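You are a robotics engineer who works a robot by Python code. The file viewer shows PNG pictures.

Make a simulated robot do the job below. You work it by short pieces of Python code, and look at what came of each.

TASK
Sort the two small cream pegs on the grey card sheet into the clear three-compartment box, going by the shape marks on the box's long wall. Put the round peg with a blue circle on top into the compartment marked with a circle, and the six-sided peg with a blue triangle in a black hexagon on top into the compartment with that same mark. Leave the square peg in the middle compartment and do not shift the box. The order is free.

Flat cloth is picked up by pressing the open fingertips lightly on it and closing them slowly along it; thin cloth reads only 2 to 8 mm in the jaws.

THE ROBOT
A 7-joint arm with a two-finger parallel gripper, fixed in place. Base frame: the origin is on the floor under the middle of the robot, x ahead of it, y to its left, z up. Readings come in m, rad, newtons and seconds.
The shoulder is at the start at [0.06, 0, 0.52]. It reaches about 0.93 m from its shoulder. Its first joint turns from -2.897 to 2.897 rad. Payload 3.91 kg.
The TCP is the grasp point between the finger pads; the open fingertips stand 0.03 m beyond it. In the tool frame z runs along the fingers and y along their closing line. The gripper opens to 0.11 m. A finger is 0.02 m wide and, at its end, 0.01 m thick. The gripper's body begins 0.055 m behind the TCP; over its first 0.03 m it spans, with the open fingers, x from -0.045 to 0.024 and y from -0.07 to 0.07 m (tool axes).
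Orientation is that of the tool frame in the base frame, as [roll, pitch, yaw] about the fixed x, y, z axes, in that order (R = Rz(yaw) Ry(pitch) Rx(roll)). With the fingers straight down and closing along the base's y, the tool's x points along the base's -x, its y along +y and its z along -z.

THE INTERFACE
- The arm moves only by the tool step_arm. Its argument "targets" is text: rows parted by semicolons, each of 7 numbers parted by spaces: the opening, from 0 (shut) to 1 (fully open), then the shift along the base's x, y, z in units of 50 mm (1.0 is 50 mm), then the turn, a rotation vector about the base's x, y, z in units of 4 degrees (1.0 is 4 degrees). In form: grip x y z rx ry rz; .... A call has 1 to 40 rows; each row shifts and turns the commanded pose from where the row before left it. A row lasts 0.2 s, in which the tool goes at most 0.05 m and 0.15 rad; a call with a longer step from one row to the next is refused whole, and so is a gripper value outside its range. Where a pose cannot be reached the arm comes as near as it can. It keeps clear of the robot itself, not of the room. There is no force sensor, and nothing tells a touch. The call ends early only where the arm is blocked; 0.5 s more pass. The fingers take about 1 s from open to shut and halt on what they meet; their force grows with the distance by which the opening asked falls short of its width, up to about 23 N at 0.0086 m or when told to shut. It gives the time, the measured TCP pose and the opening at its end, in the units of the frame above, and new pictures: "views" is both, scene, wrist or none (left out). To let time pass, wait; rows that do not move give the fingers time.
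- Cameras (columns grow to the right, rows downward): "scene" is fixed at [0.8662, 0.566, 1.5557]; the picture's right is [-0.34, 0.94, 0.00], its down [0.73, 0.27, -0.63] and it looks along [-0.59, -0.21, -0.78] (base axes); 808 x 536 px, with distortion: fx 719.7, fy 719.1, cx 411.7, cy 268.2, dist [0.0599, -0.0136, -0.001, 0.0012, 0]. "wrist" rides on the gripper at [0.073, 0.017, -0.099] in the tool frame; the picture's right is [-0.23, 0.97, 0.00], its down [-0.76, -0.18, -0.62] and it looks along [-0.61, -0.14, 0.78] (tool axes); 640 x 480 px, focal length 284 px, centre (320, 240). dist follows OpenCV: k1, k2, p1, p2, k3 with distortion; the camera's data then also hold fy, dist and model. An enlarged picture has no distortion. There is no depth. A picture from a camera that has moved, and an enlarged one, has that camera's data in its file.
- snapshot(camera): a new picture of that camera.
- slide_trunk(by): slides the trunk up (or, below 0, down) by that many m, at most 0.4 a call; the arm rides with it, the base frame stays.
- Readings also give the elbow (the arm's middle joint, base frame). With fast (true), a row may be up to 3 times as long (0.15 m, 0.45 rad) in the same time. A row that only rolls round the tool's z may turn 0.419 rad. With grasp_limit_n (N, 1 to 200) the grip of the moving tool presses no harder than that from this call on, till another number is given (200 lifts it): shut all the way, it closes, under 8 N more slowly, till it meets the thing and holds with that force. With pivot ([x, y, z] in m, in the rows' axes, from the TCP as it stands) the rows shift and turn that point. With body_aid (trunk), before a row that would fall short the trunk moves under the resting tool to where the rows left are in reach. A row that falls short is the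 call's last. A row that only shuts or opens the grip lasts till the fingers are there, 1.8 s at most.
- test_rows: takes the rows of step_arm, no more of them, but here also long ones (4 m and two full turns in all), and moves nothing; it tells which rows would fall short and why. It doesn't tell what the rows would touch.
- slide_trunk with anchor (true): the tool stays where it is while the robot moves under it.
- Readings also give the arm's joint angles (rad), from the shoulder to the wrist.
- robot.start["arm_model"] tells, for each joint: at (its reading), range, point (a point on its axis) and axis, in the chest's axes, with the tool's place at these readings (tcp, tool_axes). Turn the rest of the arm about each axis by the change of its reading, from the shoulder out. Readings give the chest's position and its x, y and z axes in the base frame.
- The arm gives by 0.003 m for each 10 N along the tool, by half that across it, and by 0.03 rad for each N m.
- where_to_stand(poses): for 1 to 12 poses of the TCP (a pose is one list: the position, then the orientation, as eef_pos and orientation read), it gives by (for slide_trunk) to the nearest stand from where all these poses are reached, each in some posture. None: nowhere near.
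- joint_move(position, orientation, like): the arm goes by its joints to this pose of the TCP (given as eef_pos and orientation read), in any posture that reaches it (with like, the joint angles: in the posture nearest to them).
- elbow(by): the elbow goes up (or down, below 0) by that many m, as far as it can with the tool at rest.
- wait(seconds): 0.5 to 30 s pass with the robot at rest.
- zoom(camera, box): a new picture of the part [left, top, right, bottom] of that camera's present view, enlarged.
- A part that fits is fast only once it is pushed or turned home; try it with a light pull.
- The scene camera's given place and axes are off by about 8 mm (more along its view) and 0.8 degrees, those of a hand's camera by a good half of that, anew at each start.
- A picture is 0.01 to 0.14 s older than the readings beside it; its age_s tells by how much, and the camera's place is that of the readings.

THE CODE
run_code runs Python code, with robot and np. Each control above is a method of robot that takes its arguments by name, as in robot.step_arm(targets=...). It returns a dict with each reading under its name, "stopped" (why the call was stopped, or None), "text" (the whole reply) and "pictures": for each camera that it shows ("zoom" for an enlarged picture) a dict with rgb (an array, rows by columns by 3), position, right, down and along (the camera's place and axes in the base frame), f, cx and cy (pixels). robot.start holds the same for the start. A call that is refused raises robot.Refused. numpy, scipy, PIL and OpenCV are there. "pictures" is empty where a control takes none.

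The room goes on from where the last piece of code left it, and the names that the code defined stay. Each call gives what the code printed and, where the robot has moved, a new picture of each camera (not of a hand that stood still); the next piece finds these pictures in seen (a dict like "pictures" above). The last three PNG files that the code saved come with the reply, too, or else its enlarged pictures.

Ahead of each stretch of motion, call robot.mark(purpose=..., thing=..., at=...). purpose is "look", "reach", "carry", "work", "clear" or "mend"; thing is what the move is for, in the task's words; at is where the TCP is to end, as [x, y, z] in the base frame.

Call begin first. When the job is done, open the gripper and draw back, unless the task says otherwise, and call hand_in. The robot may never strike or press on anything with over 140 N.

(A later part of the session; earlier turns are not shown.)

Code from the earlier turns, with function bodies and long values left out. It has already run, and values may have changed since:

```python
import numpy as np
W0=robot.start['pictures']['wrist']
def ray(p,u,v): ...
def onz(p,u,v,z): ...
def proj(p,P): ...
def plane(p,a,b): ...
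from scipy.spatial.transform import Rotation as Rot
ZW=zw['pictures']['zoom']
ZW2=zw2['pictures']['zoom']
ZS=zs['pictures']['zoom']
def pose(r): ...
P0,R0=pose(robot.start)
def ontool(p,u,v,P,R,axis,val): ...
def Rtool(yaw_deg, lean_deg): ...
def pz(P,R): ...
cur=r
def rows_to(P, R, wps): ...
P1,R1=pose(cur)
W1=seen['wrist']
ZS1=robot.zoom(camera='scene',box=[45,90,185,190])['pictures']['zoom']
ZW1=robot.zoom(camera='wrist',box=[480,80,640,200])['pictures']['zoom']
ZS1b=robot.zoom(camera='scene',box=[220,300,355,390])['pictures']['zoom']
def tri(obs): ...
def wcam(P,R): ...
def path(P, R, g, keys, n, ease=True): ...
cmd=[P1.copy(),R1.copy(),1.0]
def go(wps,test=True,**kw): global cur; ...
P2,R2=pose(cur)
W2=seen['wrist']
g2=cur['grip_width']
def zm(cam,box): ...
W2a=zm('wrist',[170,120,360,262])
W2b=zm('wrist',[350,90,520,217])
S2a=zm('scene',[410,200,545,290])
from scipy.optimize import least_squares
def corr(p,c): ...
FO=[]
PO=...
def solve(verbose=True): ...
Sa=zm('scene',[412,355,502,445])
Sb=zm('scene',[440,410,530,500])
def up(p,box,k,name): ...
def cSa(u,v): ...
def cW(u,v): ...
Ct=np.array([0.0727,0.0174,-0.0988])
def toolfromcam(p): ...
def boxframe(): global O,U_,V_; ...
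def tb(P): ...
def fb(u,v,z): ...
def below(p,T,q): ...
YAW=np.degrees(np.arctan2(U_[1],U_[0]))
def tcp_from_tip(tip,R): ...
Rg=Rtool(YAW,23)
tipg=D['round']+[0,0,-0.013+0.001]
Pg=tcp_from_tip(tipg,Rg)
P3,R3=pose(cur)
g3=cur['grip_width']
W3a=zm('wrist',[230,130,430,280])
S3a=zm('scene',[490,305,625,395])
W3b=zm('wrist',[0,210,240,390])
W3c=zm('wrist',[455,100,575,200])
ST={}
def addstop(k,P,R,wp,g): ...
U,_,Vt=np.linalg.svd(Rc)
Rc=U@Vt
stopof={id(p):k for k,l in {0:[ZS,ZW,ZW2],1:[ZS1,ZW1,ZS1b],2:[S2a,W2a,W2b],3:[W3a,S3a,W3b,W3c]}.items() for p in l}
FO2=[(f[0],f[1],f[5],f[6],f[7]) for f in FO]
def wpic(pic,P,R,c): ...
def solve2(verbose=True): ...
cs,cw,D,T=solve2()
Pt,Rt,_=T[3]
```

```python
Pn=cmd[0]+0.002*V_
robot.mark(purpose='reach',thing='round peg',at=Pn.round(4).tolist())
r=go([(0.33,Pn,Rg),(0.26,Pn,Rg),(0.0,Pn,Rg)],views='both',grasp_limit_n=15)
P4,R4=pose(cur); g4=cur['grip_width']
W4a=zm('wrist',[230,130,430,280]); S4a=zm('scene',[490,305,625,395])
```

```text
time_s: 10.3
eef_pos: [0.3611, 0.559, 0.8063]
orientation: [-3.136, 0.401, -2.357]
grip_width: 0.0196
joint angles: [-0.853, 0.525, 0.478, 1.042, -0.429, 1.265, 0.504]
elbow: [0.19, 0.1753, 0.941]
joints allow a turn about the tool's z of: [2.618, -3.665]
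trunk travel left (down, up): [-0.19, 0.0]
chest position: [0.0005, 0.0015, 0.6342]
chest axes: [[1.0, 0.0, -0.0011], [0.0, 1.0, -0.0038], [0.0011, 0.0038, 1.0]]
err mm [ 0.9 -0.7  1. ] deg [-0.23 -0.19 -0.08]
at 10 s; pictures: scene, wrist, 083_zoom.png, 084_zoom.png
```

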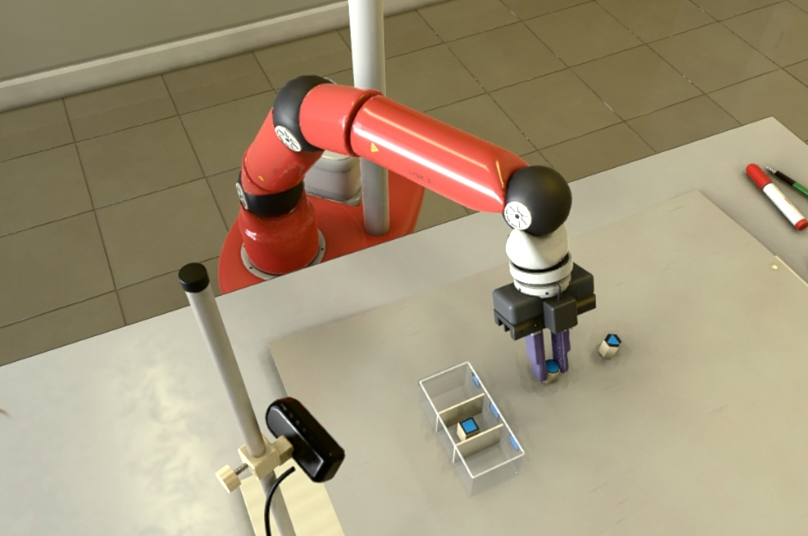

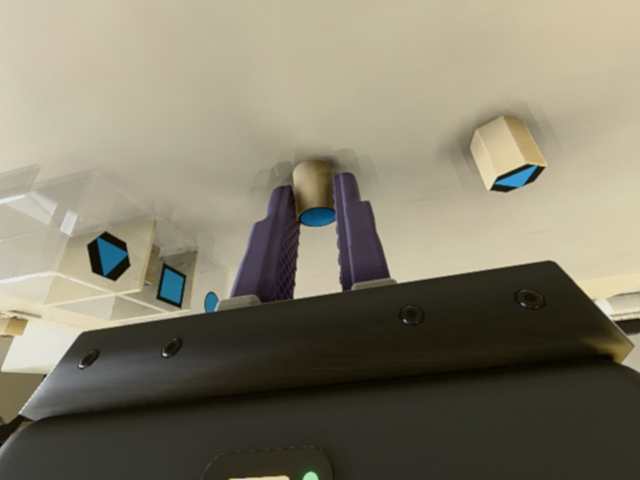

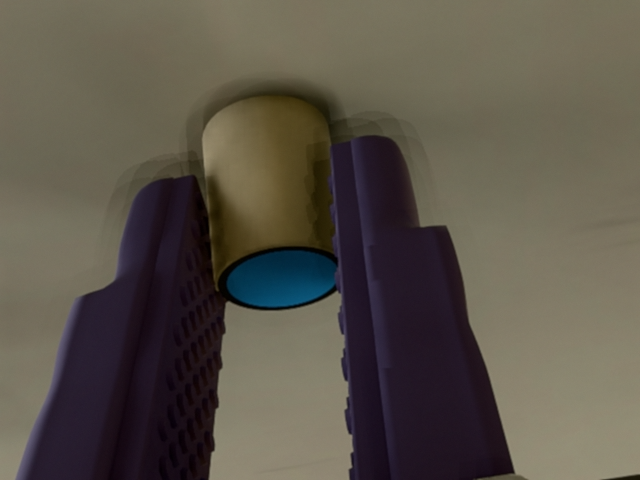

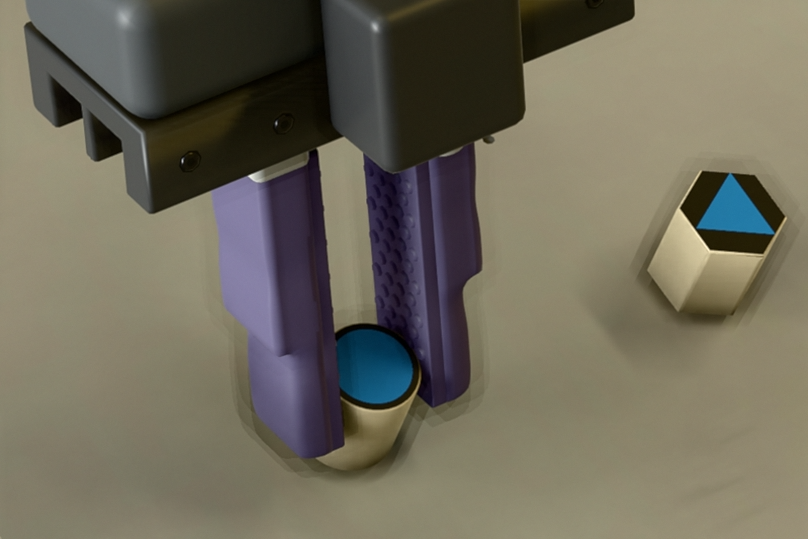

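```python
def extents(z,lean,lean0,hb,rp,ht,znear,zfar):
    # u-extents (relative to tip centre) of finger+peg below the near and far wall tops
    th=np.radians(lean); ax=np.array([-np.sin(th),np.cos(th)]); sd=np.array([np.cos(th),np.sin(th)])
    pts=[s*ax+e*0.01*sd for s in np.linspace(0,0.08,161) for e in (-1,1)]
    d=np.radians(lean-lean0); a=np.array([-np.sin(d),np.cos(d)]); b=np.array([np.cos(d),np.sin(d)])
    pts+=[s*a+e*rp*b for s in np.linspace(-hb,ht,30) for e in (-1,1)]
    pts=np.array(pts)+[0,z]; n=pts[pts[:,1]<znear+0.002]; f=pts[pts[:,1]<zfar+0.002]
    return (n[:,0].min() if len(n) else np.nan),(f[:,0].max() if len(f) else np.nan),pts[:,1].min()
def reach(tip,R): return np.linalg.norm(tip-0.235*R[:,2]-[0.0605,0.0015,0.6342])
for z in np.linspace(0.84,0.7812,7):
    lean=np.interp(z,[0.7812,0.84],[23,28]); n,f,lo=extents(z,lean,23,0.0146,0.01,0.0125,0.8105,0.817)
    u=((0.0225-n)+(0.063-f))/2 if np.isfinite(n+f) else 0.042
    print(round(z,4),round(lean,1),'u',round(u,4),'margin',round((0.0405-(f-n))/2,4),'low',round(lo,4),'reach',reach(fb(u,0,z),Rtool(YAW,lean)).round(4))
def key(g,u,v,z,lean):
    R=Rtool(YAW,lean); return (g,tcp_from_tip(fb(u,v,z),R),R)
keys=[key(0,-0.028,0.130,0.80,23),key(0,-0.020,0.115,0.832,24),key(0,0.005,0.07,0.845,26),key(0,0.032,0.02,0.845,28),key(0,0.041,0.0,0.838,28)]
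wp=path(*cmd,keys,13)
for g,P,R in wp: t=P+0.03*R[:,2]; print((tb(t)*1000).round(1),reach(t,R).round(3))
print(robot.test_rows(targets=rows_to(cmd[0],cmd[1],wp+[key(0,0.045,0,0.81,25.5),key(0,0.049,0,0.7812,23)]))['text'])
```

```text
0.84 28.0 u 0.042 margin nan low 0.8246 reach 0.7123
0.8302 27.2 u 0.042 margin nan low 0.8149 reach 0.71
0.8204 26.3 u 0.0421 margin 0.0101 low 0.8052 reach 0.708
0.8106 25.5 u 0.0433 margin 0.009 low 0.7956 reach 0.7069
0.8008 24.7 u 0.0456 margin 0.0069 low 0.7859 reach 0.7069
0.791 23.8 u 0.0478 margin 0.005 low 0.7763 reach 0.7069
0.7812 23.0 u 0.0498 margin 0.0032 low 0.7666 reach 0.7068
[-28.  131.4 786.3] 0.668
[-28.  130.3 797.6] 0.674
[-26.7 127.1 811.8] 0.681
[-22.5 119.6 827.1] 0.69
[-16.8 109.1 835.5] 0.694
[ -8.   93.5 841.4] 0.698
[  1.8  75.8 844.7] 0.702
[ 10.8  59.5 845.1] 0.704
[ 19.4  43.9 845.1] 0.706
[ 27.1  29.6 845.1] 0.708
[ 33.3  17.2 844.7] 0.71
[ 37.9   7.2 841.4] 0.71
[ 41.  -0. 838.] 0.71
every row is in reach
at 10 s; pictures: scene, wrist
```

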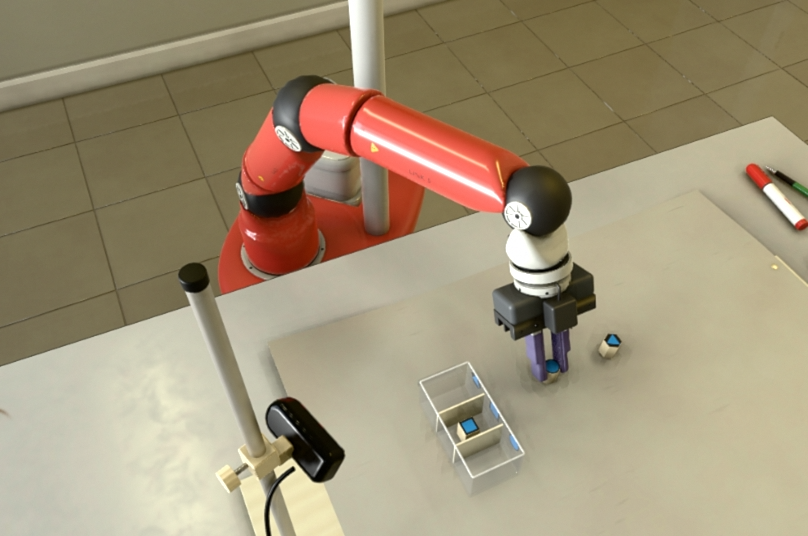

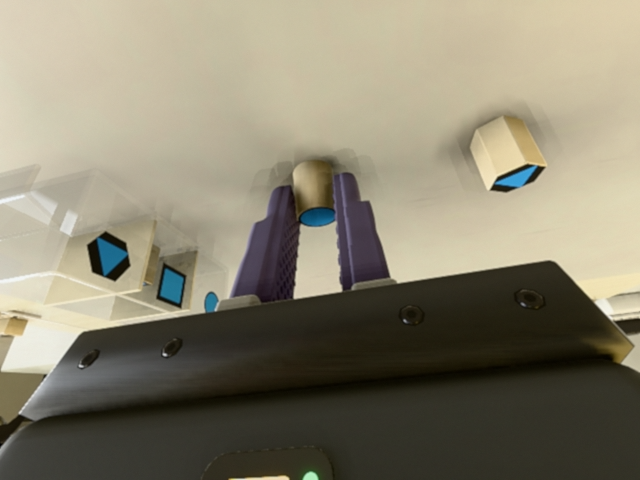

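```python
keys=[key(0,-0.028,0.130,0.80,23),key(0,-0.020,0.115,0.834,24),key(0,0.005,0.07,0.848,26),key(0,0.032,0.02,0.847,28),key(0,0.041,0.0,0.838,28)]
robot.mark(purpose='carry',thing='round peg',at=key(0,0.0495,0,0.7815,23)[1].round(4).tolist())
r=go(path(*cmd,keys,13),views='both')
P5,R5=pose(cur); g5=cur['grip_width']
W5a=zm('wrist',[190,50,450,245]); S5a=zm('scene',[425,395,560,485])
for p in (W5a,S5a): print({a:b for a,b in p.items() if a!='rgb'},p['rgb'].shape)
```

```text
time_s: 13.5
eef_pos: [0.5012, 0.513, 0.8641]
orientation: [-3.139, 0.486, -2.354]
grip_width: 0.0196
joint angles: [-0.716, 0.684, 0.464, 0.597, -0.396, 1.419, 0.188]
elbow: [0.2486, 0.1833, 0.9024]
joints allow a turn about the tool's z of: [2.967, -3.316]
trunk travel left (down, up): [-0.19, 0.0]
chest position: [0.0016, 0.0025, 0.6347]
chest axes: [[1.0, 0.0, -0.002], [0.0, 1.0, -0.0038], [0.002, 0.0038, 1.0]]
err mm [ 0.8 -0.5 -0.4] deg [-0.2   0.02  0.15]
{'position': array([0.4119, 0.4477, 0.9177]), 'right': array([-0.5474,  0.8305,  0.1034]), 'down': array([0.3947, 0.1472, 0.9069]), 'along': array([ 0.738 ,  0.5372, -0.4083]), 'f': 699.0, 'cx': 320.0, 'cy': 467.7, 'age_s': 0.04} (480, 640, 3)
{'position': array([0.8662, 0.566 , 1.5557]), 'right': array([-0.3419,  0.9397,  0.    ]), 'down': array([ 0.7323,  0.2665, -0.6267]), 'along': array([-0.5889, -0.2143, -0.7793]), 'f': 4325.8, 'cx': -79.1, 'cy': -759.8, 'age_s': 0.035} (539, 808, 3)
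at 13 s; pictures: scene, wrist, 090_zoom.png, 091_zoom.png
```

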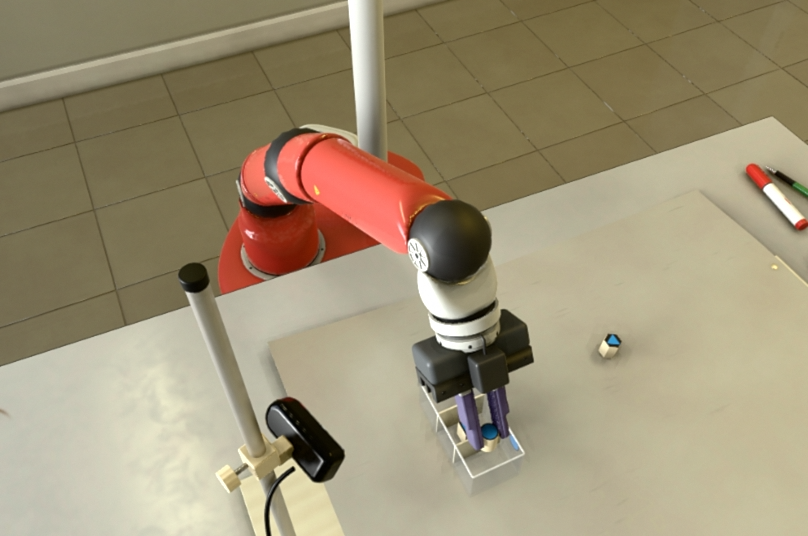

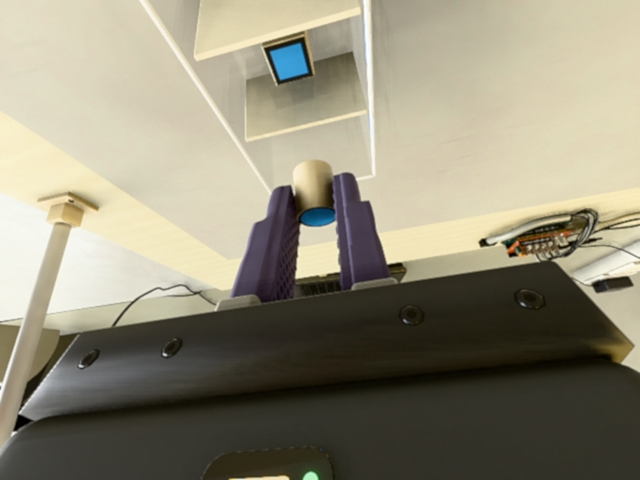

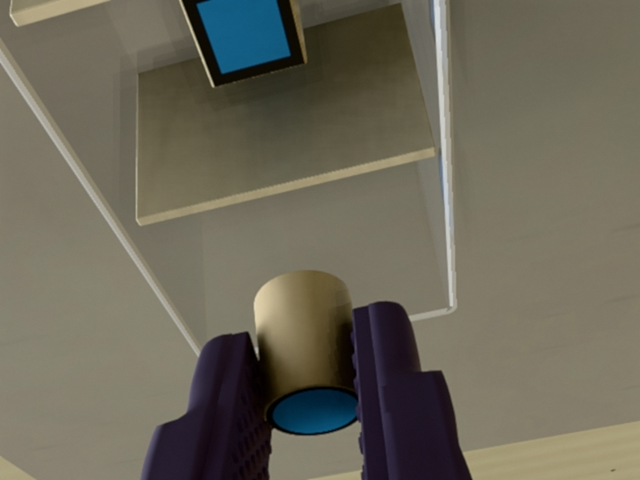

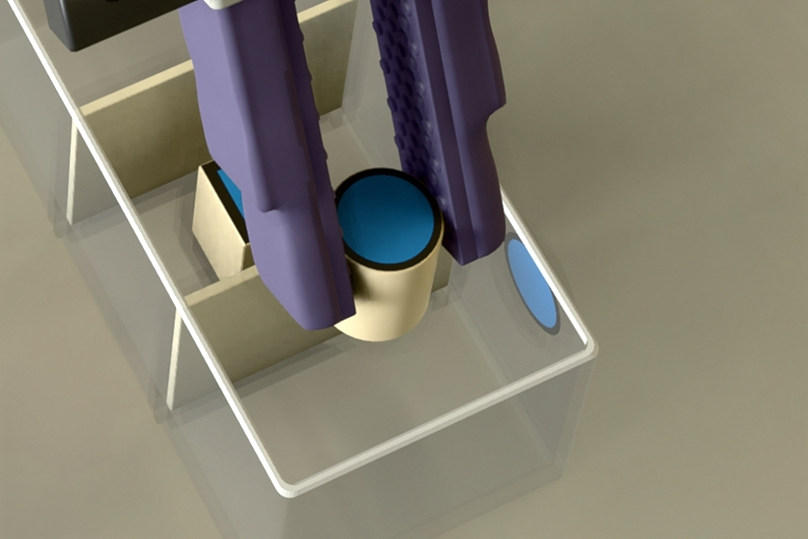

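```python
addstop(5,P5,R5,W5a,g5)
for p in (W5a,S5a): stopof[id(p)]=5
for cam,pic,l in [('s',S5a,[(-1,1,463,265),(-1,-1,355,314)]),('w',W5a,[(1,-1,248,332),(1,1,353,309)])]:
    for sx,sy,u,v in l: FO2.append((cam,pic,sx,sy,np.array([u,v],float)))
PO['C']+=[('w',W5a,(453,309)),('s',S5a,(593,350))]
PO['d2L']+=[('w',W5a,(136,219))]
PO['sqfar']+=[('w',W5a,(305,63))]
PO['d1L']+=[('w',W5a,(10,13))]
PO['d2Rf']=[('s',Sb,cSa(1028,180)),('w',W5a,(435,155))]
PO['d2Rb']=[('s',Sb,cSa(986,390))]; del PO['d2Rb']
PO['held5']=[('s',S5a,(388,217)),('w',W5a,(314,411))]
cs,cw,D,T=solve2(); boxframe()
for k in D: print(k,(tb(D[k])*1000).round(1))
Pt,Rt,_=T[5]; print('true - cmd (box axes)',((tb(Pt)-tb(cmd[0]))*1000).round(1),np.degrees(Rot.from_matrix(Rt@cmd[1].T).as_rotvec()).round(2))
print('tip in box frame',(tb(Pt+0.03*Rt[:,2])*1000).round(1),'peg top in tool',(Rt.T@(D['held5']-Pt)*1000).round(1))
```

```text
5 cam-derived minus reading [1.  0.7 0.3] [0.09 0.04 0.06]
fing s 1 -1 1 [ 0.6 -0. ]
fing s 5 -1 -1 [0.5 0. ]
A [0.4585 0.4272 0.8165] [[-0.0, 0.1], [0.0, -0.1]]
B [0.4139 0.4716 0.8164] [[0.4, -0.1], [-0.4, 0.1]]
C [0.5047 0.5621 0.8165] [[0.3, -0.1], [0.1, -0.0], [-0.3, -0.0], [-0.1, -0.0]]
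round [0.3698 0.5669 0.7902] [[-0.0, -0.0], [-0.1, 0.0], [0.1, -0.0], [0.0, -0.0]]
t1 [0.2968 0.6283 0.7907] [[0.1, 0.0], [-0.0, -0.1], [-0.1, -0.1]]
t2 [0.3082 0.6398 0.7897] [[-0.1, -0.0], [0.0, 0.1], [0.0, 0.0]]
t3 [0.3127 0.6239 0.7902] [[-0.0, 0.0], [-0.1, 0.0], [0.1, -0.0]]
sheet [0.4443 0.2131 0.772 ] [[-0.1, 0.0], [0.0, -0.0]]
d1L [0.4864 0.4577 0.8103] [[-0.6, -0.1], [0.5, -0.0], [-0.1, -0.0], [0.1, 0.1]]
sqfar [0.4814 0.5077 0.7932] [[0.2, -0.0], [-0.2, -0.0], [0.0, 0.0]]
d1R [0.4444 0.5006 0.8103] [[0.3, 0.1], [-0.2, -0.1]]
d2L [0.5168 0.488  0.8102] [[-0.7, -0.0], [0.1, 0.1], [0.3, -0.0]]
hexb [0.297  0.6222 0.7634] [[-0.0, 0.0], [0.0, -0.0]]
d2Rf [0.4758 0.532  0.8099] [[0.1, -0.0], [-0.1, -0.0]]
held5 [0.5096 0.5217 0.851 ] [[-0.4, 0.1], [0.4, 0.0]]
scene [-3.8  2.9  2.7] [0.56 0.22 0.33] wrist [ 1.7 -0.2  2.4] [-0.2   0.03 -0.01] fing [ 9.6   0.9  29.84] cost 24.590238725067135
stops [[ 0.   -0.32  0.28 -0.02  0.   -0.01]
 [ 0.21 -0.04 -0.29  0.07  0.01 -0.02]
 [ 0.03  0.48  0.27  0.02 -0.02 -0.02]
 [-0.05 -0.   -0.55 -0.   -0.02  0.  ]
 [-0.23 -0.07  0.27 -0.   -0.01 -0.02]]
O [0.4815 0.4947 0.    ] yaw 44.94
A [-64.  -31.5 816.5]
B [-64.1  31.5 816.4]
C [ 64.   31.4 816.5]
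round [-28.1 130.1 790.2]
t1 [-36.4 225.1 790.7]
t2 [-20.2 225.2 789.7]
t3 [-28.2 210.7 790.2]
sheet [-225.3 -173.   772. ]
d1L [-22.7 -29.6 810.3]
sqfar [  9.1   9.4 793.2]
d1R [-22.1  30.5 810.3]
d2L [ 20.2 -29.7 810.2]
hexb [-40.6 220.6 763.4]
d2Rf [ 22.3  30.5 809.9]
held5 [ 3.89e+01 -7.00e-01  8.51e+02]
D [ 64.1 -31.4 816.5]
true - cmd (box axes) [ 0.6 -0.9  0. ] [-0.16  0.03  0.15]
tip in box frame [ 41.3  -0.9 838. ] peg top in tool [-4.   0.2 17.4]
at 13 s; pictures: none, as the robot has not moved
```

```python
keys=[key(0,0.0422,0.001,0.8204,26.3),key(0,0.0452,0.001,0.8008,24.7),key(0,0.0492,0.001,0.7812,23)]
robot.mark(purpose='carry',thing='round peg',at=keys[-1][1].round(4).tolist())
r=go(path(*cmd,keys,9),views='both')
P6,R6=pose(cur); g6=cur['grip_width']
W6a=zm('wrist',[170,110,450,320]); S6a=zm('scene',[425,410,560,500])
for p in (W6a,S6a): print({a:b for a,b in p.items() if a!='rgb'},p['rgb'].shape)
Pc,Rcc=toolfromcam(W6a); print((tb(P6+0.03*R6[:,2])*1000).round(1),(tb(Pc+0.03*Rcc[:,2])*1000).round(1))
```

```text
time_s: 15.6
eef_pos: [0.5081, 0.5225, 0.8086]
orientation: [3.135, 0.4, -2.357]
grip_width: 0.0196
joint angles: [-0.707, 0.731, 0.457, 0.661, -0.382, 1.393, 0.201]
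elbow: [0.2583, 0.1939, 0.8888]
joints allow a turn about the tool's z of: [2.967, -3.316]
trunk travel left (down, up): [-0.19, 0.0]
chest position: [0.0017, 0.0026, 0.6347]
chest axes: [[1.0, 0.0, -0.0022], [0.0, 1.0, -0.0039], [0.0022, 0.0039, 1.0]]
err mm [ 0.7  0.7 -0.2] deg [0.19 0.3  0.19]
{'position': array([0.4206, 0.4589, 0.8712]), 'right': array([-0.5407,  0.8362,  0.0915]), 'down': array([0.4508, 0.1961, 0.8709]), 'along': array([ 0.7102,  0.5121, -0.483 ]), 'f': 649.1, 'cx': 342.9, 'cy': 297.1, 'age_s': 0.05} (480, 640, 3)
{'position': array([0.8662, 0.566 , 1.5557]), 'right': array([-0.3419,  0.9397,  0.    ]), 'down': array([ 0.7323,  0.2665, -0.6267]), 'along': array([-0.5889, -0.2143, -0.7793]), 'f': 4328.4, 'cx': -79.1, 'cy': -849.9, 'age_s': 0.045} (539, 808, 3)
[ 50.1   1.1 781. ] [ 49.    1.  781.1]
at 16 s; pictures: scene, wrist, 095_zoom.png, 096_zoom.png
```

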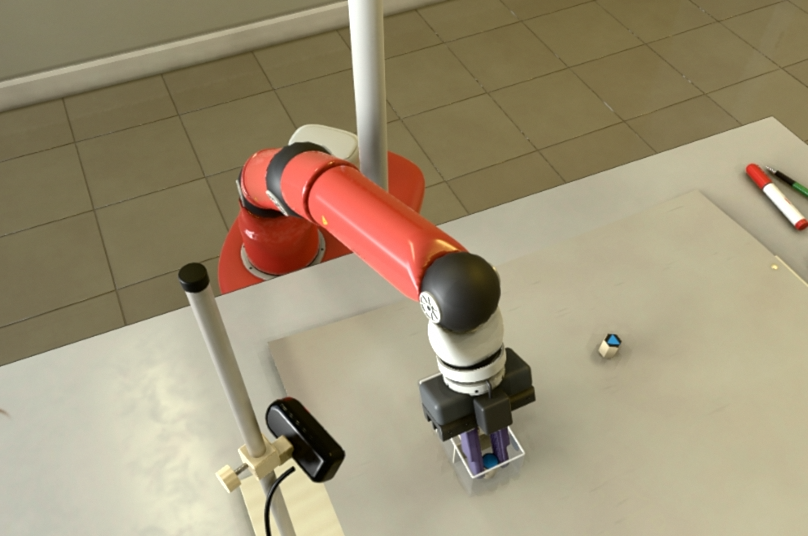

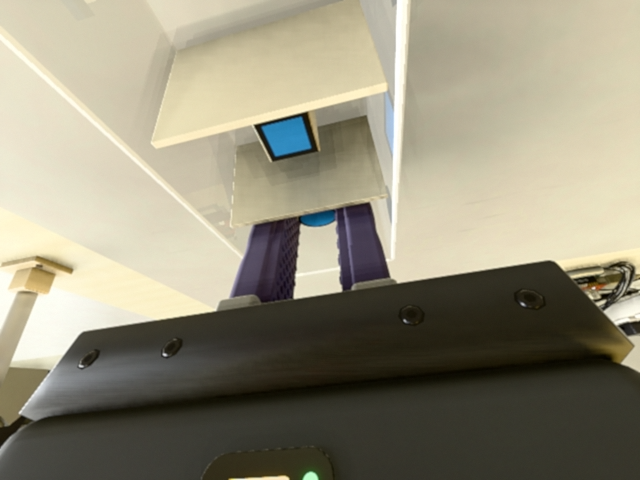

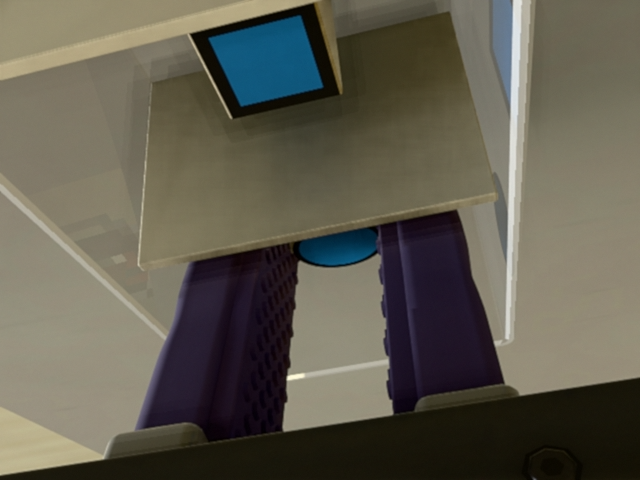

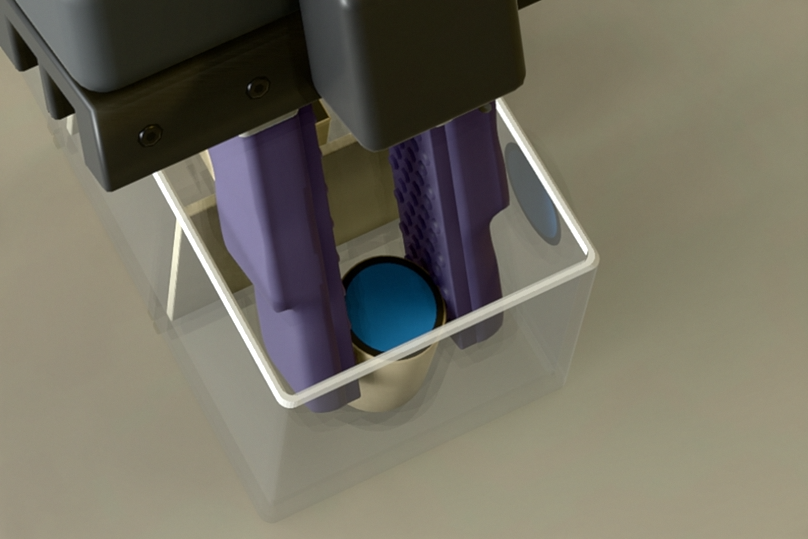

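```python
addstop(6,P6,R6,W6a,g6)
for p in (W6a,S6a): stopof[id(p)]=6
for cam,pic,l in [('s',S6a,[(-1,1,461,350),(-1,-1,360,396)])]:
    for sx,sy,u,v in l: FO2.append((cam,pic,sx,sy,np.array([u,v],float)))
PO['C']+=[('w',W6a,(510,342))]; PO['d2L']+=[('w',W6a,(138,264))]; PO['sqfar']+=[('w',W6a,(340,95))]; PO['d2Rf']+=[('w',W6a,(496,201))]
cs,cw,D,T=solve2(False); boxframe()
Pt,Rt,_=T[6]; print('true - cmd (box axes)',((tb(Pt)-tb(cmd[0]))*1000).round(1),np.degrees(Rot.from_matrix(Rt@cmd[1].T).as_rotvec()).round(2))
print('tip in box frame',(tb(Pt+0.03*Rt[:,2])*1000).round(1))
c=wpic(W6a,Pt,Rt,cw)
for q in [(189,264),(176,320),(137,428),(458,211),(470,262),(503,384)]: print(q,(ontool(c,*q,Pt,Rt,0,0.009)*1000).round(1))
top=Pt+Rt@np.array([-0.004,0.0002,0.0174]); print('peg top',(tb(top)*1000).round(1),proj(corr(S6a,cs),top))
```

```text
6 cam-derived minus reading [-0.8 -0.9  0.1] [ 0.08 -0.17 -0.03]
O [0.4814 0.4949 0.    ] yaw 44.99
true - cmd (box axes) [ 0.2 -0.7  0.3] [0.17 0.22 0.13]
tip in box frame [4.940e+01 2.000e-01 7.815e+02]
(189, 264) [  9.  -25.1   0.5]
(176, 320) [  9.  -24.2 -15.6]
(137, 428) [  9.  -25.  -38.3]
(458, 211) [ 9.  24.7  0.7]
(470, 262) [  9.   24.5 -14.5]
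(503, 384) [  9.   24.7 -40.6]
peg top [4.810e+01 3.000e-01 7.946e+02] [390.12963279 306.08943325]
at 16 s; pictures: none, as the robot has not moved
```

```python
Pn=cmd[0]+[0,0,-0.001]; Rn=cmd[1]
robot.mark(purpose='clear',thing='round peg',at=Pn.round(4).tolist())
r=go([(0,Pn,Rn),(0.222,Pn,Rn),(0.222,Pn,Rn)],views='both')
S7a=zm('scene',[425,410,560,500]); W7a=zm('wrist',[170,110,450,320])
```

```text
time_s: 16.4
eef_pos: [0.5073, 0.5221, 0.8089]
orientation: [3.138, 0.398, -2.356]
grip_width: 0.0247
joint angles: [-0.707, 0.733, 0.456, 0.661, -0.382, 1.393, 0.199]
elbow: [0.2566, 0.1935, 0.8889]
joints allow a turn about the tool's z of: [2.967, -3.316]
trunk travel left (down, up): [-0.19, 0.0]
chest position: [0.0016, 0.0025, 0.6347]
chest axes: [[1.0, 0.0, -0.0021], [0.0, 1.0, -0.0038], [0.0021, 0.0038, 1.0]]
err mm [-0.1  0.3  1.1] deg [-0.    0.27  0.18]
at 16 s; pictures: scene, wrist, 100_zoom.png, 101_zoom.png
```

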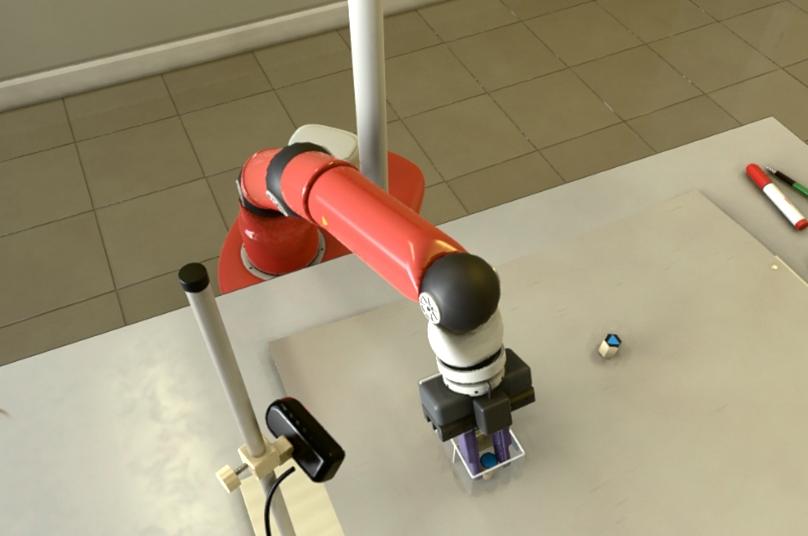

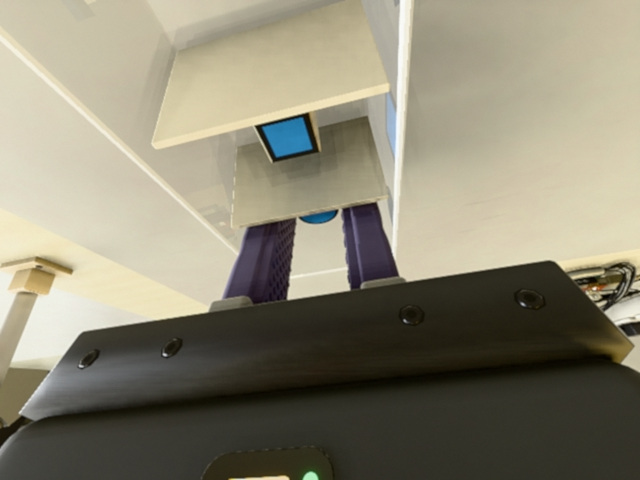

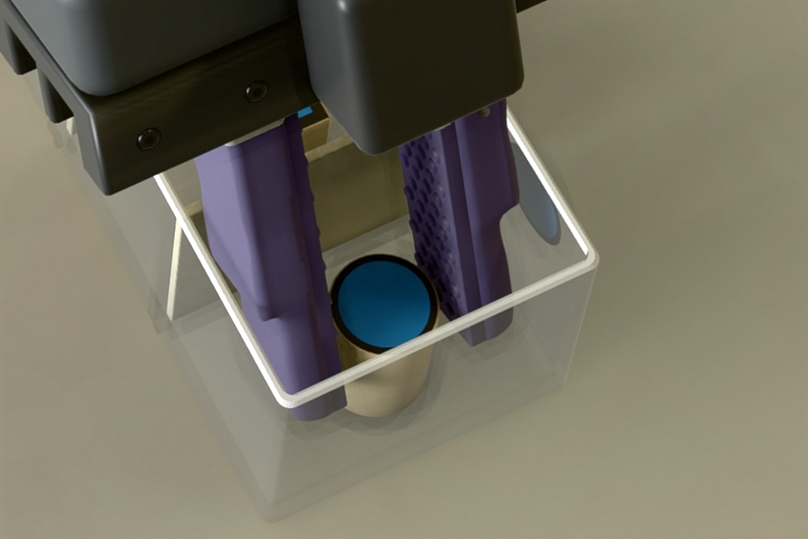

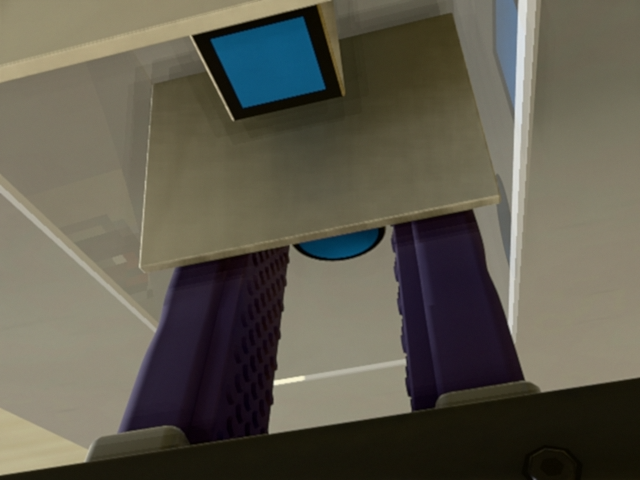

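```python
hexc=(D['t1']+D['t2']+D['t3'])/3; hb=tb(hexc); print((hb*1000).round(1))
g=0.222
k1=[key(g,0.0452,0.001,0.8008,24.7),key(g,0.041,0.001,0.820,26.3),key(g,0.035,0.001,0.836,27)]
w1=path(*cmd,k1,6)
hu,hv=hb[0]+0.0022,hb[1]+0.0015
k2=[key(0.28,0.018,0.05,0.841,26),key(0.42,-0.020,0.155,0.836,24),key(0.42,hu-0.017,hv-0.005,0.817,22),key(0.42,hu-0.007,hv,0.796,20.3),key(0.42,hu,hv,hb[2]-0.0128,19)]
w2=path(w1[-1][1],w1[-1][2],g,k2,14)
for gg,P,R in w1+w2: t=P+0.03*R[:,2]; print(round(gg,2),(tb(t)*1000).round(1),reach(t,R).round(3))
ok=robot.test_rows(targets=rows_to(cmd[0],cmd[1],w1+w2))['text']; print(ok)
if 'every row' in ok:
    robot.mark(purpose='clear',thing='round peg',at=w1[-1][1].round(4).tolist())
    r=go(w1,test=False)
    if r['stopped'] is None:
        robot.mark(purpose='reach',thing='six-sided peg',at=w2[-1][1].round(4).tolist())
        r=go(w2,test=False,views='both')
        P8,R8=pose(cur); g8=cur['grip_width']
        W8a=zm('wrist',[230,130,430,280]); S8a=zm('scene',[545,290,680,380]); S8b=zm('scene',[400,345,550,505])
        for p in (W8a,S8a,S8b): print({a:b for a,b in p.items() if a!='rgb'},p['rgb'].shape)
```

```text
[-28.1 220.3 790.1]
0.22 [ 48.    0.8 786.8] 0.706
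0.22 [ 46.    1.  796.8] 0.707
0.22 [ 43.6   1.  808.6] 0.707
0.22 [ 40.9   1.  820.3] 0.707
0.22 [ 37.6   1.  829.9] 0.708
0.22 [ 35.   1. 836.] 0.709
0.23 [ 31.4  11.4 837.6] 0.708
0.25 [ 26.5  25.6 839.5] 0.708
0.27 [ 20.5  42.9 840.9] 0.708
0.3 [ 13.5  62.7 840.9] 0.707
0.33 [  5.6  84.5 840.3] 0.706
0.36 [ -2.7 107.6 839.3] 0.705
0.39 [-11.3 131.2 837.9] 0.705
0.42 [-19.8 154.4 836. ] 0.706
0.42 [-31.4 179.8 832.3] 0.705
0.42 [-42.1 203.4 825.7] 0.704
0.42 [-43.1 216.7 817.2] 0.706
0.42 [-35.4 221.1 801.9] 0.709
0.42 [-29.7 222.3 787.8] 0.71
0.42 [-25.9 221.8 777.3] 0.71
every row is in reach
time_s: 18.1
eef_pos: [0.4961, 0.5111, 0.8627]
orientation: [3.139, 0.464, -2.355]
grip_width: 0.0247
joint angles: [-0.716, 0.674, 0.454, 0.616, -0.38, 1.429, 0.19]
elbow: [0.2442, 0.182, 0.9061]
joints allow a turn about the tool's z of: [2.967, -3.316]
trunk travel left (down, up): [-0.19, 0.0]
chest position: [0.0016, 0.0025, 0.6347]
chest axes: [[1.0, 0.0, -0.002], [0.0, 1.0, -0.0037], [0.002, 0.0037, 1.0]]
err mm [ 0.3  0.4 -0. ] deg [-0.2   0.39  0.23]
time_s: 21.3
eef_pos: [0.3008, 0.6265, 0.8055]
orientation: [3.14, 0.329, -2.361]
grip_width: 0.0462
joint angles: [-1.119, 0.75, 0.4, 0.606, -0.45, 1.529, 0.548]
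elbow: [0.1686, 0.2626, 0.8838]
joints allow a turn about the tool's z of: [2.443, -3.665]
trunk travel left (down, up): [-0.19, 0.0]
chest position: [0.0012, 0.004, 0.6346]
chest axes: [[1.0, 0.0, -0.001], [0.0, 1.0, -0.0047], [0.001, 0.0047, 1.0]]
err mm [ 1.5 -0.  -0.2] deg [-0.04  0.17 -0.16]
{'position': array([0.2153, 0.5683, 0.8776]), 'right': array([-0.5342,  0.8419,  0.0764]), 'down': array([0.4949, 0.2382, 0.8357]), 'along': array([ 0.6854,  0.4843, -0.5439]), 'f': 908.8, 'cx': 288.0, 'cy': 352.0, 'age_s': 0.044} (480, 640, 3)
{'position': array([0.8662, 0.566 , 1.5557]), 'right': array([-0.3419,  0.9397,  0.    ]), 'down': array([ 0.7323,  0.2665, -0.6267]), 'along': array([-0.5889, -0.2143, -0.7793]), 'f': 4315.4, 'cx': -791.3, 'cy': -130.4, 'age_s': 0.039} (539, 808, 3)
{'position': array([0.8662, 0.566 , 1.5557]), 'right': array([-0.3419,  0.9397,  0.    ]), 'down': array([ 0.7323,  0.2665, -0.6267]), 'along': array([-0.5889, -0.2143, -0.7793]), 'f': 2435.8, 'cx': 190.5, 'cy': -259.4, 'age_s': 0.039} (539, 808, 3)
at 21 s; pictures: scene, wrist, 106_zoom.png, 107_zoom.png, 108_zoom.png
```

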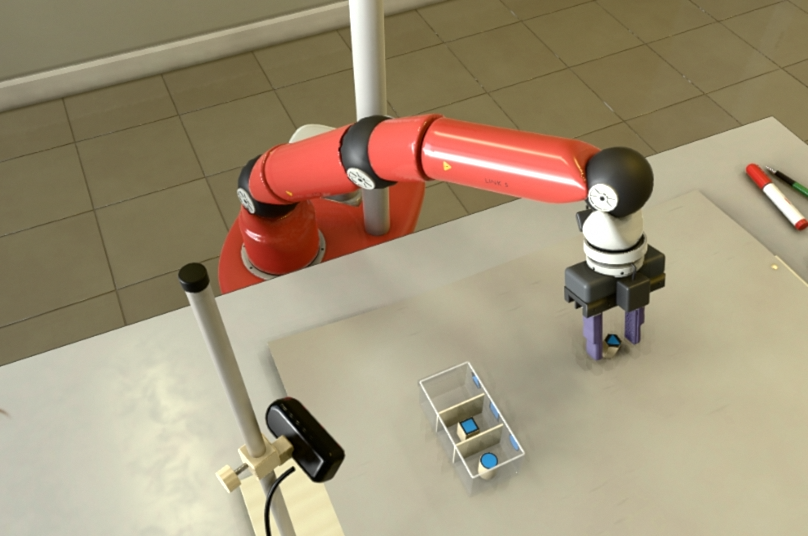

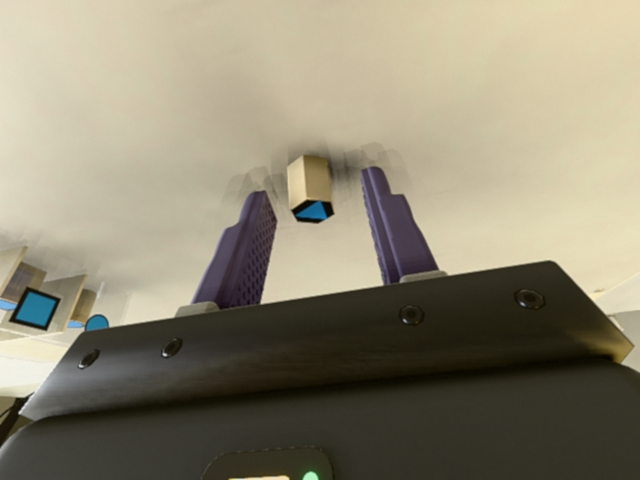

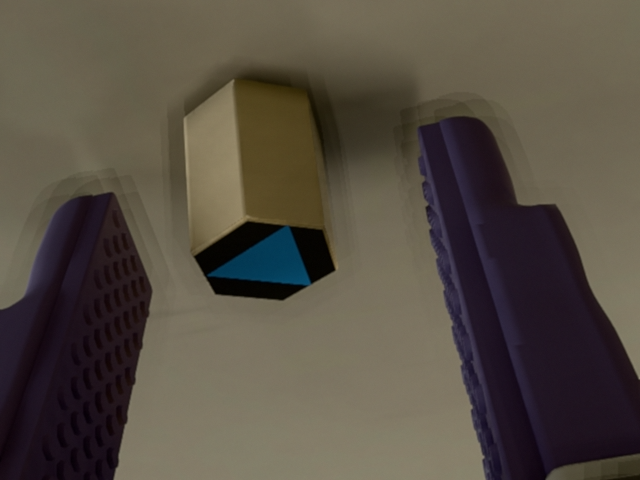

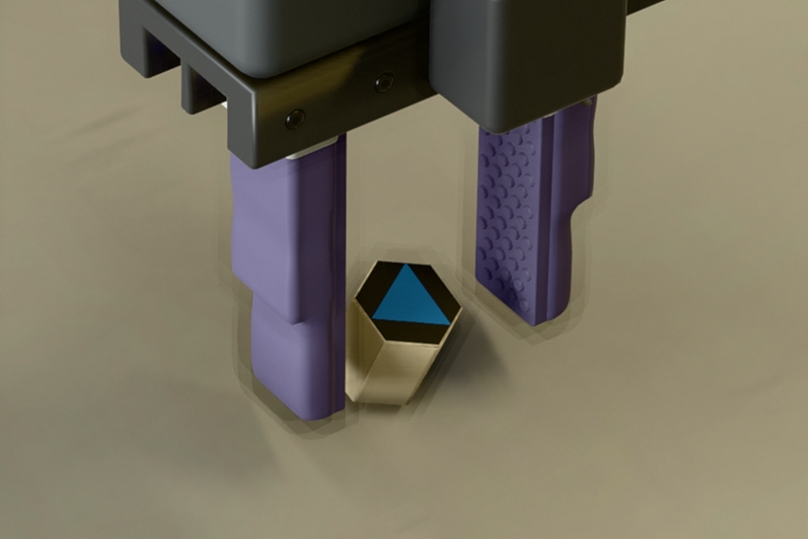

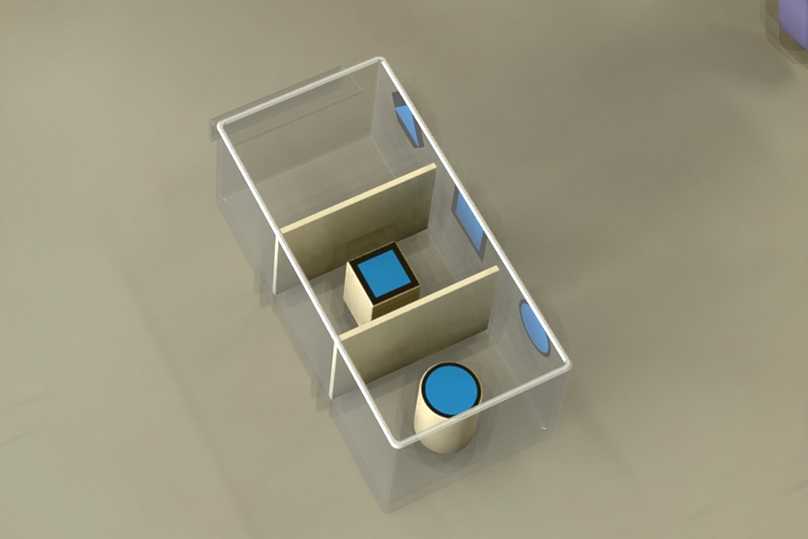

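```python
addstop(8,P8,R8,W8a,g8)
for p in (W8a,S8a): stopof[id(p)]=8
for cam,pic,l in [('s',S8a,[(-1,1,535,326),(1,1,476,279),(-1,-1,345,408)]),('w',W8a,[(1,-1,114,192),(-1,-1,152,290),(1,1,418,127)])]:
    for sx,sy,u,v in l: FO2.append((cam,pic,sx,sy,np.array([u,v],float)))
PO['t1']+=[('w',W8a,(288,226))]; PO['t2']+=[('w',W8a,(310,285))]; PO['t3']+=[('w',W8a,(207,276))]; PO['hexb']+=[('w',W8a,(235,79))]
cs,cw,D,T=solve2(False); boxframe()
Pt,Rt,_=T[8]; hexc=(D['t1']+D['t2']+D['t3'])/3
print('true - cmd (box axes)',((tb(Pt)-tb(cmd[0]))*1000).round(1))
d=tb(hexc)-tb(Pt+0.03*Rt[:,2]); print('peg top minus tip',(d*1000).round(1),'hex bottom',D['hexb'].round(4))
if abs(d[1])<0.001 and -0.004<d[0]<-0.0005:
    Pn,Rn=cmd[0],cmd[1]
    r=go([(0.26,Pn,Rn),(0.0,Pn,Rn)],views='both',grasp_limit_n=15)
    W9a=zm('wrist',[230,130,430,280]); S9a=zm('scene',[545,290,680,380])
```

```text
8 cam-derived minus reading [-2.   0.9  2.2] [0.23 0.06 0.15]
O [0.4813 0.4948 0.    ] yaw 45.0
true - cmd (box axes) [ 0.9 -0.1  0.8]
peg top minus tip [-3.2 -1.4 12.3] hex bottom [0.2964 0.6212 0.7645]
at 21 s; pictures: none, as the robot has not moved
```

```python
Pn=cmd[0]-0.0013*V_-0.0007*U_; Rn=cmd[1]
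robot.mark(purpose='reach',thing='six-sided peg',at=Pn.round(4).tolist())
r=go([(0.33,Pn,Rn),(0.26,Pn,Rn),(0.0,Pn,Rn)],views='both',grasp_limit_n=15)
P9,R9=pose(cur); g9=cur['grip_width']
W9a=zm('wrist',[230,130,430,280]); S9a=zm('scene',[545,290,680,380])
for z in np.linspace(0.84,0.7805,7):
    n,f,lo=extents(z,19,19,0.0145,0.0095,0.0125,0.8165,0.8105)
    u=((-0.063-n)+(-0.0225-f))/2 if np.isfinite(n+f) else -0.043
    print(round(z,4),'u',round(u,4),'margin',round((0.0405-(f-n))/2,4),'low',round(lo,4),'reach',reach(fb(u,0,z),Rtool(YAW,19)).round(4))
```

```text
time_s: 23.1
eef_pos: [0.2996, 0.6267, 0.8067]
orientation: [-3.141, 0.327, -2.358]
grip_width: 0.0191
joint angles: [-1.117, 0.749, 0.4, 0.609, -0.449, 1.534, 0.546]
elbow: [0.1708, 0.2593, 0.8855]
joints allow a turn about the tool's z of: [2.618, -3.665]
trunk travel left (down, up): [-0.19, 0.0]
chest position: [0.0012, 0.0039, 0.6346]
chest axes: [[1.0, 0.0, -0.0009], [0.0, 1.0, -0.0045], [0.0009, 0.0045, 1.0]]
err mm [-0.1  1.6  1. ] deg [-0.21  0.16 -0.02]
0.84 u -0.043 margin nan low 0.8255 reach 0.6808
0.8301 u -0.043 margin nan low 0.8156 reach 0.6746
0.8202 u -0.0425 margin 0.0105 low 0.8057 reach 0.6688
0.8102 u -0.0408 margin 0.0088 low 0.7958 reach 0.6642
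0.8003 u -0.0391 margin 0.0071 low 0.7858 reach 0.6597
0.7904 u -0.0374 margin 0.0054 low 0.7759 reach 0.6553
0.7805 u -0.0357 margin 0.0037 low 0.766 reach 0.651
at 23 s; pictures: scene, wrist, 112_zoom.png, 113_zoom.png
```

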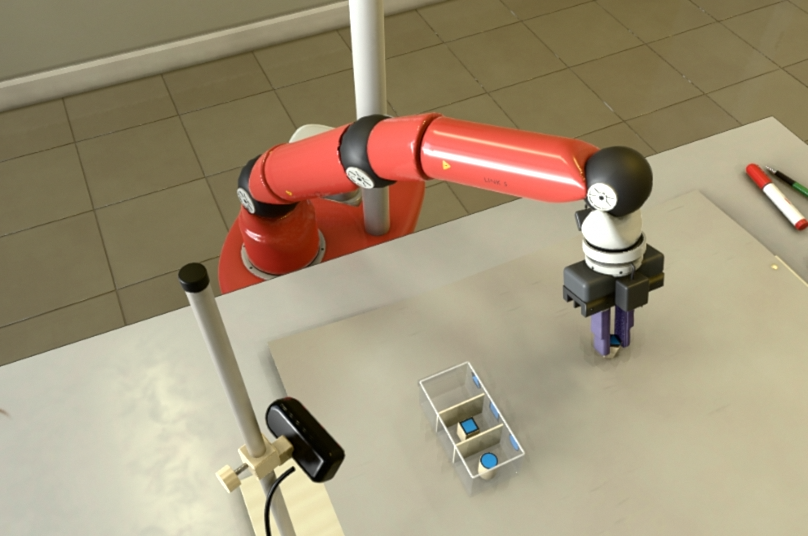

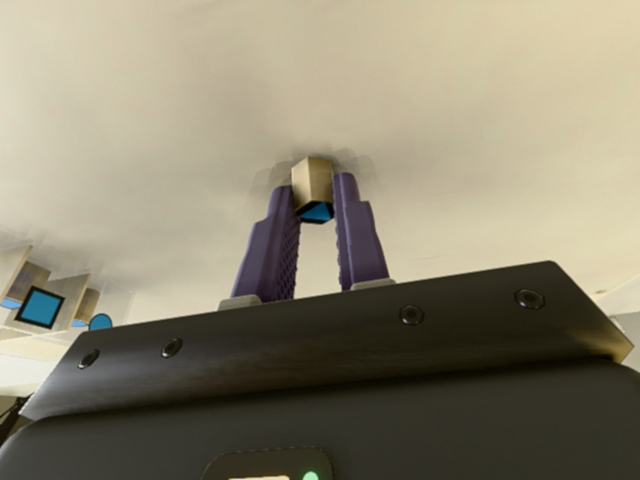

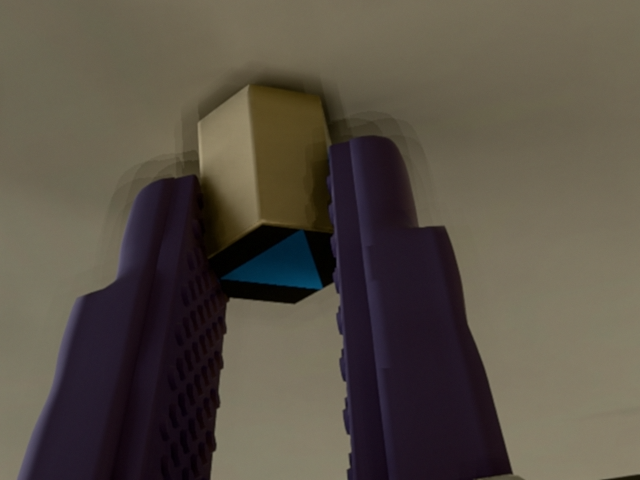

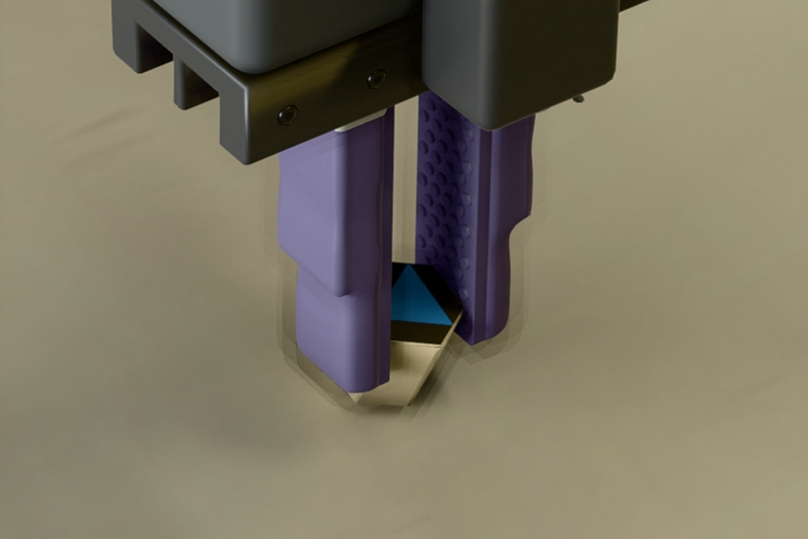

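```python
keys=[key(0,-0.030,0.217,0.795,19.6),key(0,-0.038,0.19,0.823,20.3),key(0,-0.041,0.125,0.844,19.6),key(0,-0.041,0.035,0.847,19),key(0,-0.041,0.0003,0.838,19)]
wp=path(*cmd,keys,14)
for gg,P,R in wp: t=P+0.03*R[:,2]; print((tb(t)*1000).round(1),reach(t,R).round(3))
robot.mark(purpose='carry',thing='six-sided peg',at=key(0,-0.036,0,0.781,19)[1].round(4).tolist())
if max(reach(P+0.03*R[:,2],R) for _,P,R in wp)<0.716:
    r=go(wp,views='both')
    P10,R10=pose(cur); g10=cur['grip_width']
    W10a=zm('wrist',[190,50,450,245]); S10a=zm('scene',[390,335,525,425])
    for p in (W10a,S10a): print({a:b for a,b in p.items() if a!='rgb'},p['rgb'].shape)
```

```text
[-28.2 218.9 787.6] 0.711
[-31.4 215.  799.6] 0.712
[-35.  204.1 812.7] 0.712
[-38.3 188.6 823.8] 0.709
[-40.4 170.2 832.7] 0.708
[-40.8 148.2 840.1] 0.706
[-41.  125.3 844. ] 0.703
[-41.3 102.7 845.3] 0.699
[-41.2  80.2 846.2] 0.696
[-41.1  59.  846.8] 0.693
[-41.   39.8 847. ] 0.691
[-41.   23.3 845.5] 0.688
[-41.   10.  841.5] 0.684
[-4.10e+01  3.00e-01  8.38e+02] 0.681
time_s: 26.2
eef_pos: [0.4457, 0.4578, 0.8674]
orientation: [3.137, 0.328, -2.356]
grip_width: 0.0
joint angles: [-0.614, 0.483, 0.503, 0.913, -0.302, 1.468, 0.227]
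elbow: [0.2155, 0.1318, 0.9513]
joints allow a turn about the tool's z of: [2.967, -3.491]
trunk travel left (down, up): [-0.19, 0.0]
chest position: [0.001, 0.0022, 0.635]
chest axes: [[1.0, 0.0, -0.0018], [0.0, 1.0, -0.0032], [0.0018, 0.0032, 1.0]]
err mm [ 0.5 -1.4  1. ] deg [0.03 0.32 0.19]
{'position': array([0.3615, 0.3989, 0.9368]), 'right': array([-0.5366,  0.8402,  0.0769]), 'down': array([0.4958, 0.2402, 0.8345]), 'along': array([ 0.6828,  0.4861, -0.5455]), 'f': 699.0, 'cx': 320.0, 'cy': 467.7, 'age_s': 0.018} (480, 640, 3)
{'position': array([0.8662, 0.566 , 1.5557]), 'right': array([-0.3419,  0.9397,  0.    ]), 'down': array([ 0.7323,  0.2665, -0.6267]), 'along': array([-0.5889, -0.2143, -0.7793]), 'f': 4315.4, 'cx': 130.2, 'cy': -400.2, 'age_s': 0.046} (539, 808, 3)
at 26 s; pictures: scene, wrist, 117_zoom.png, 118_zoom.png
```

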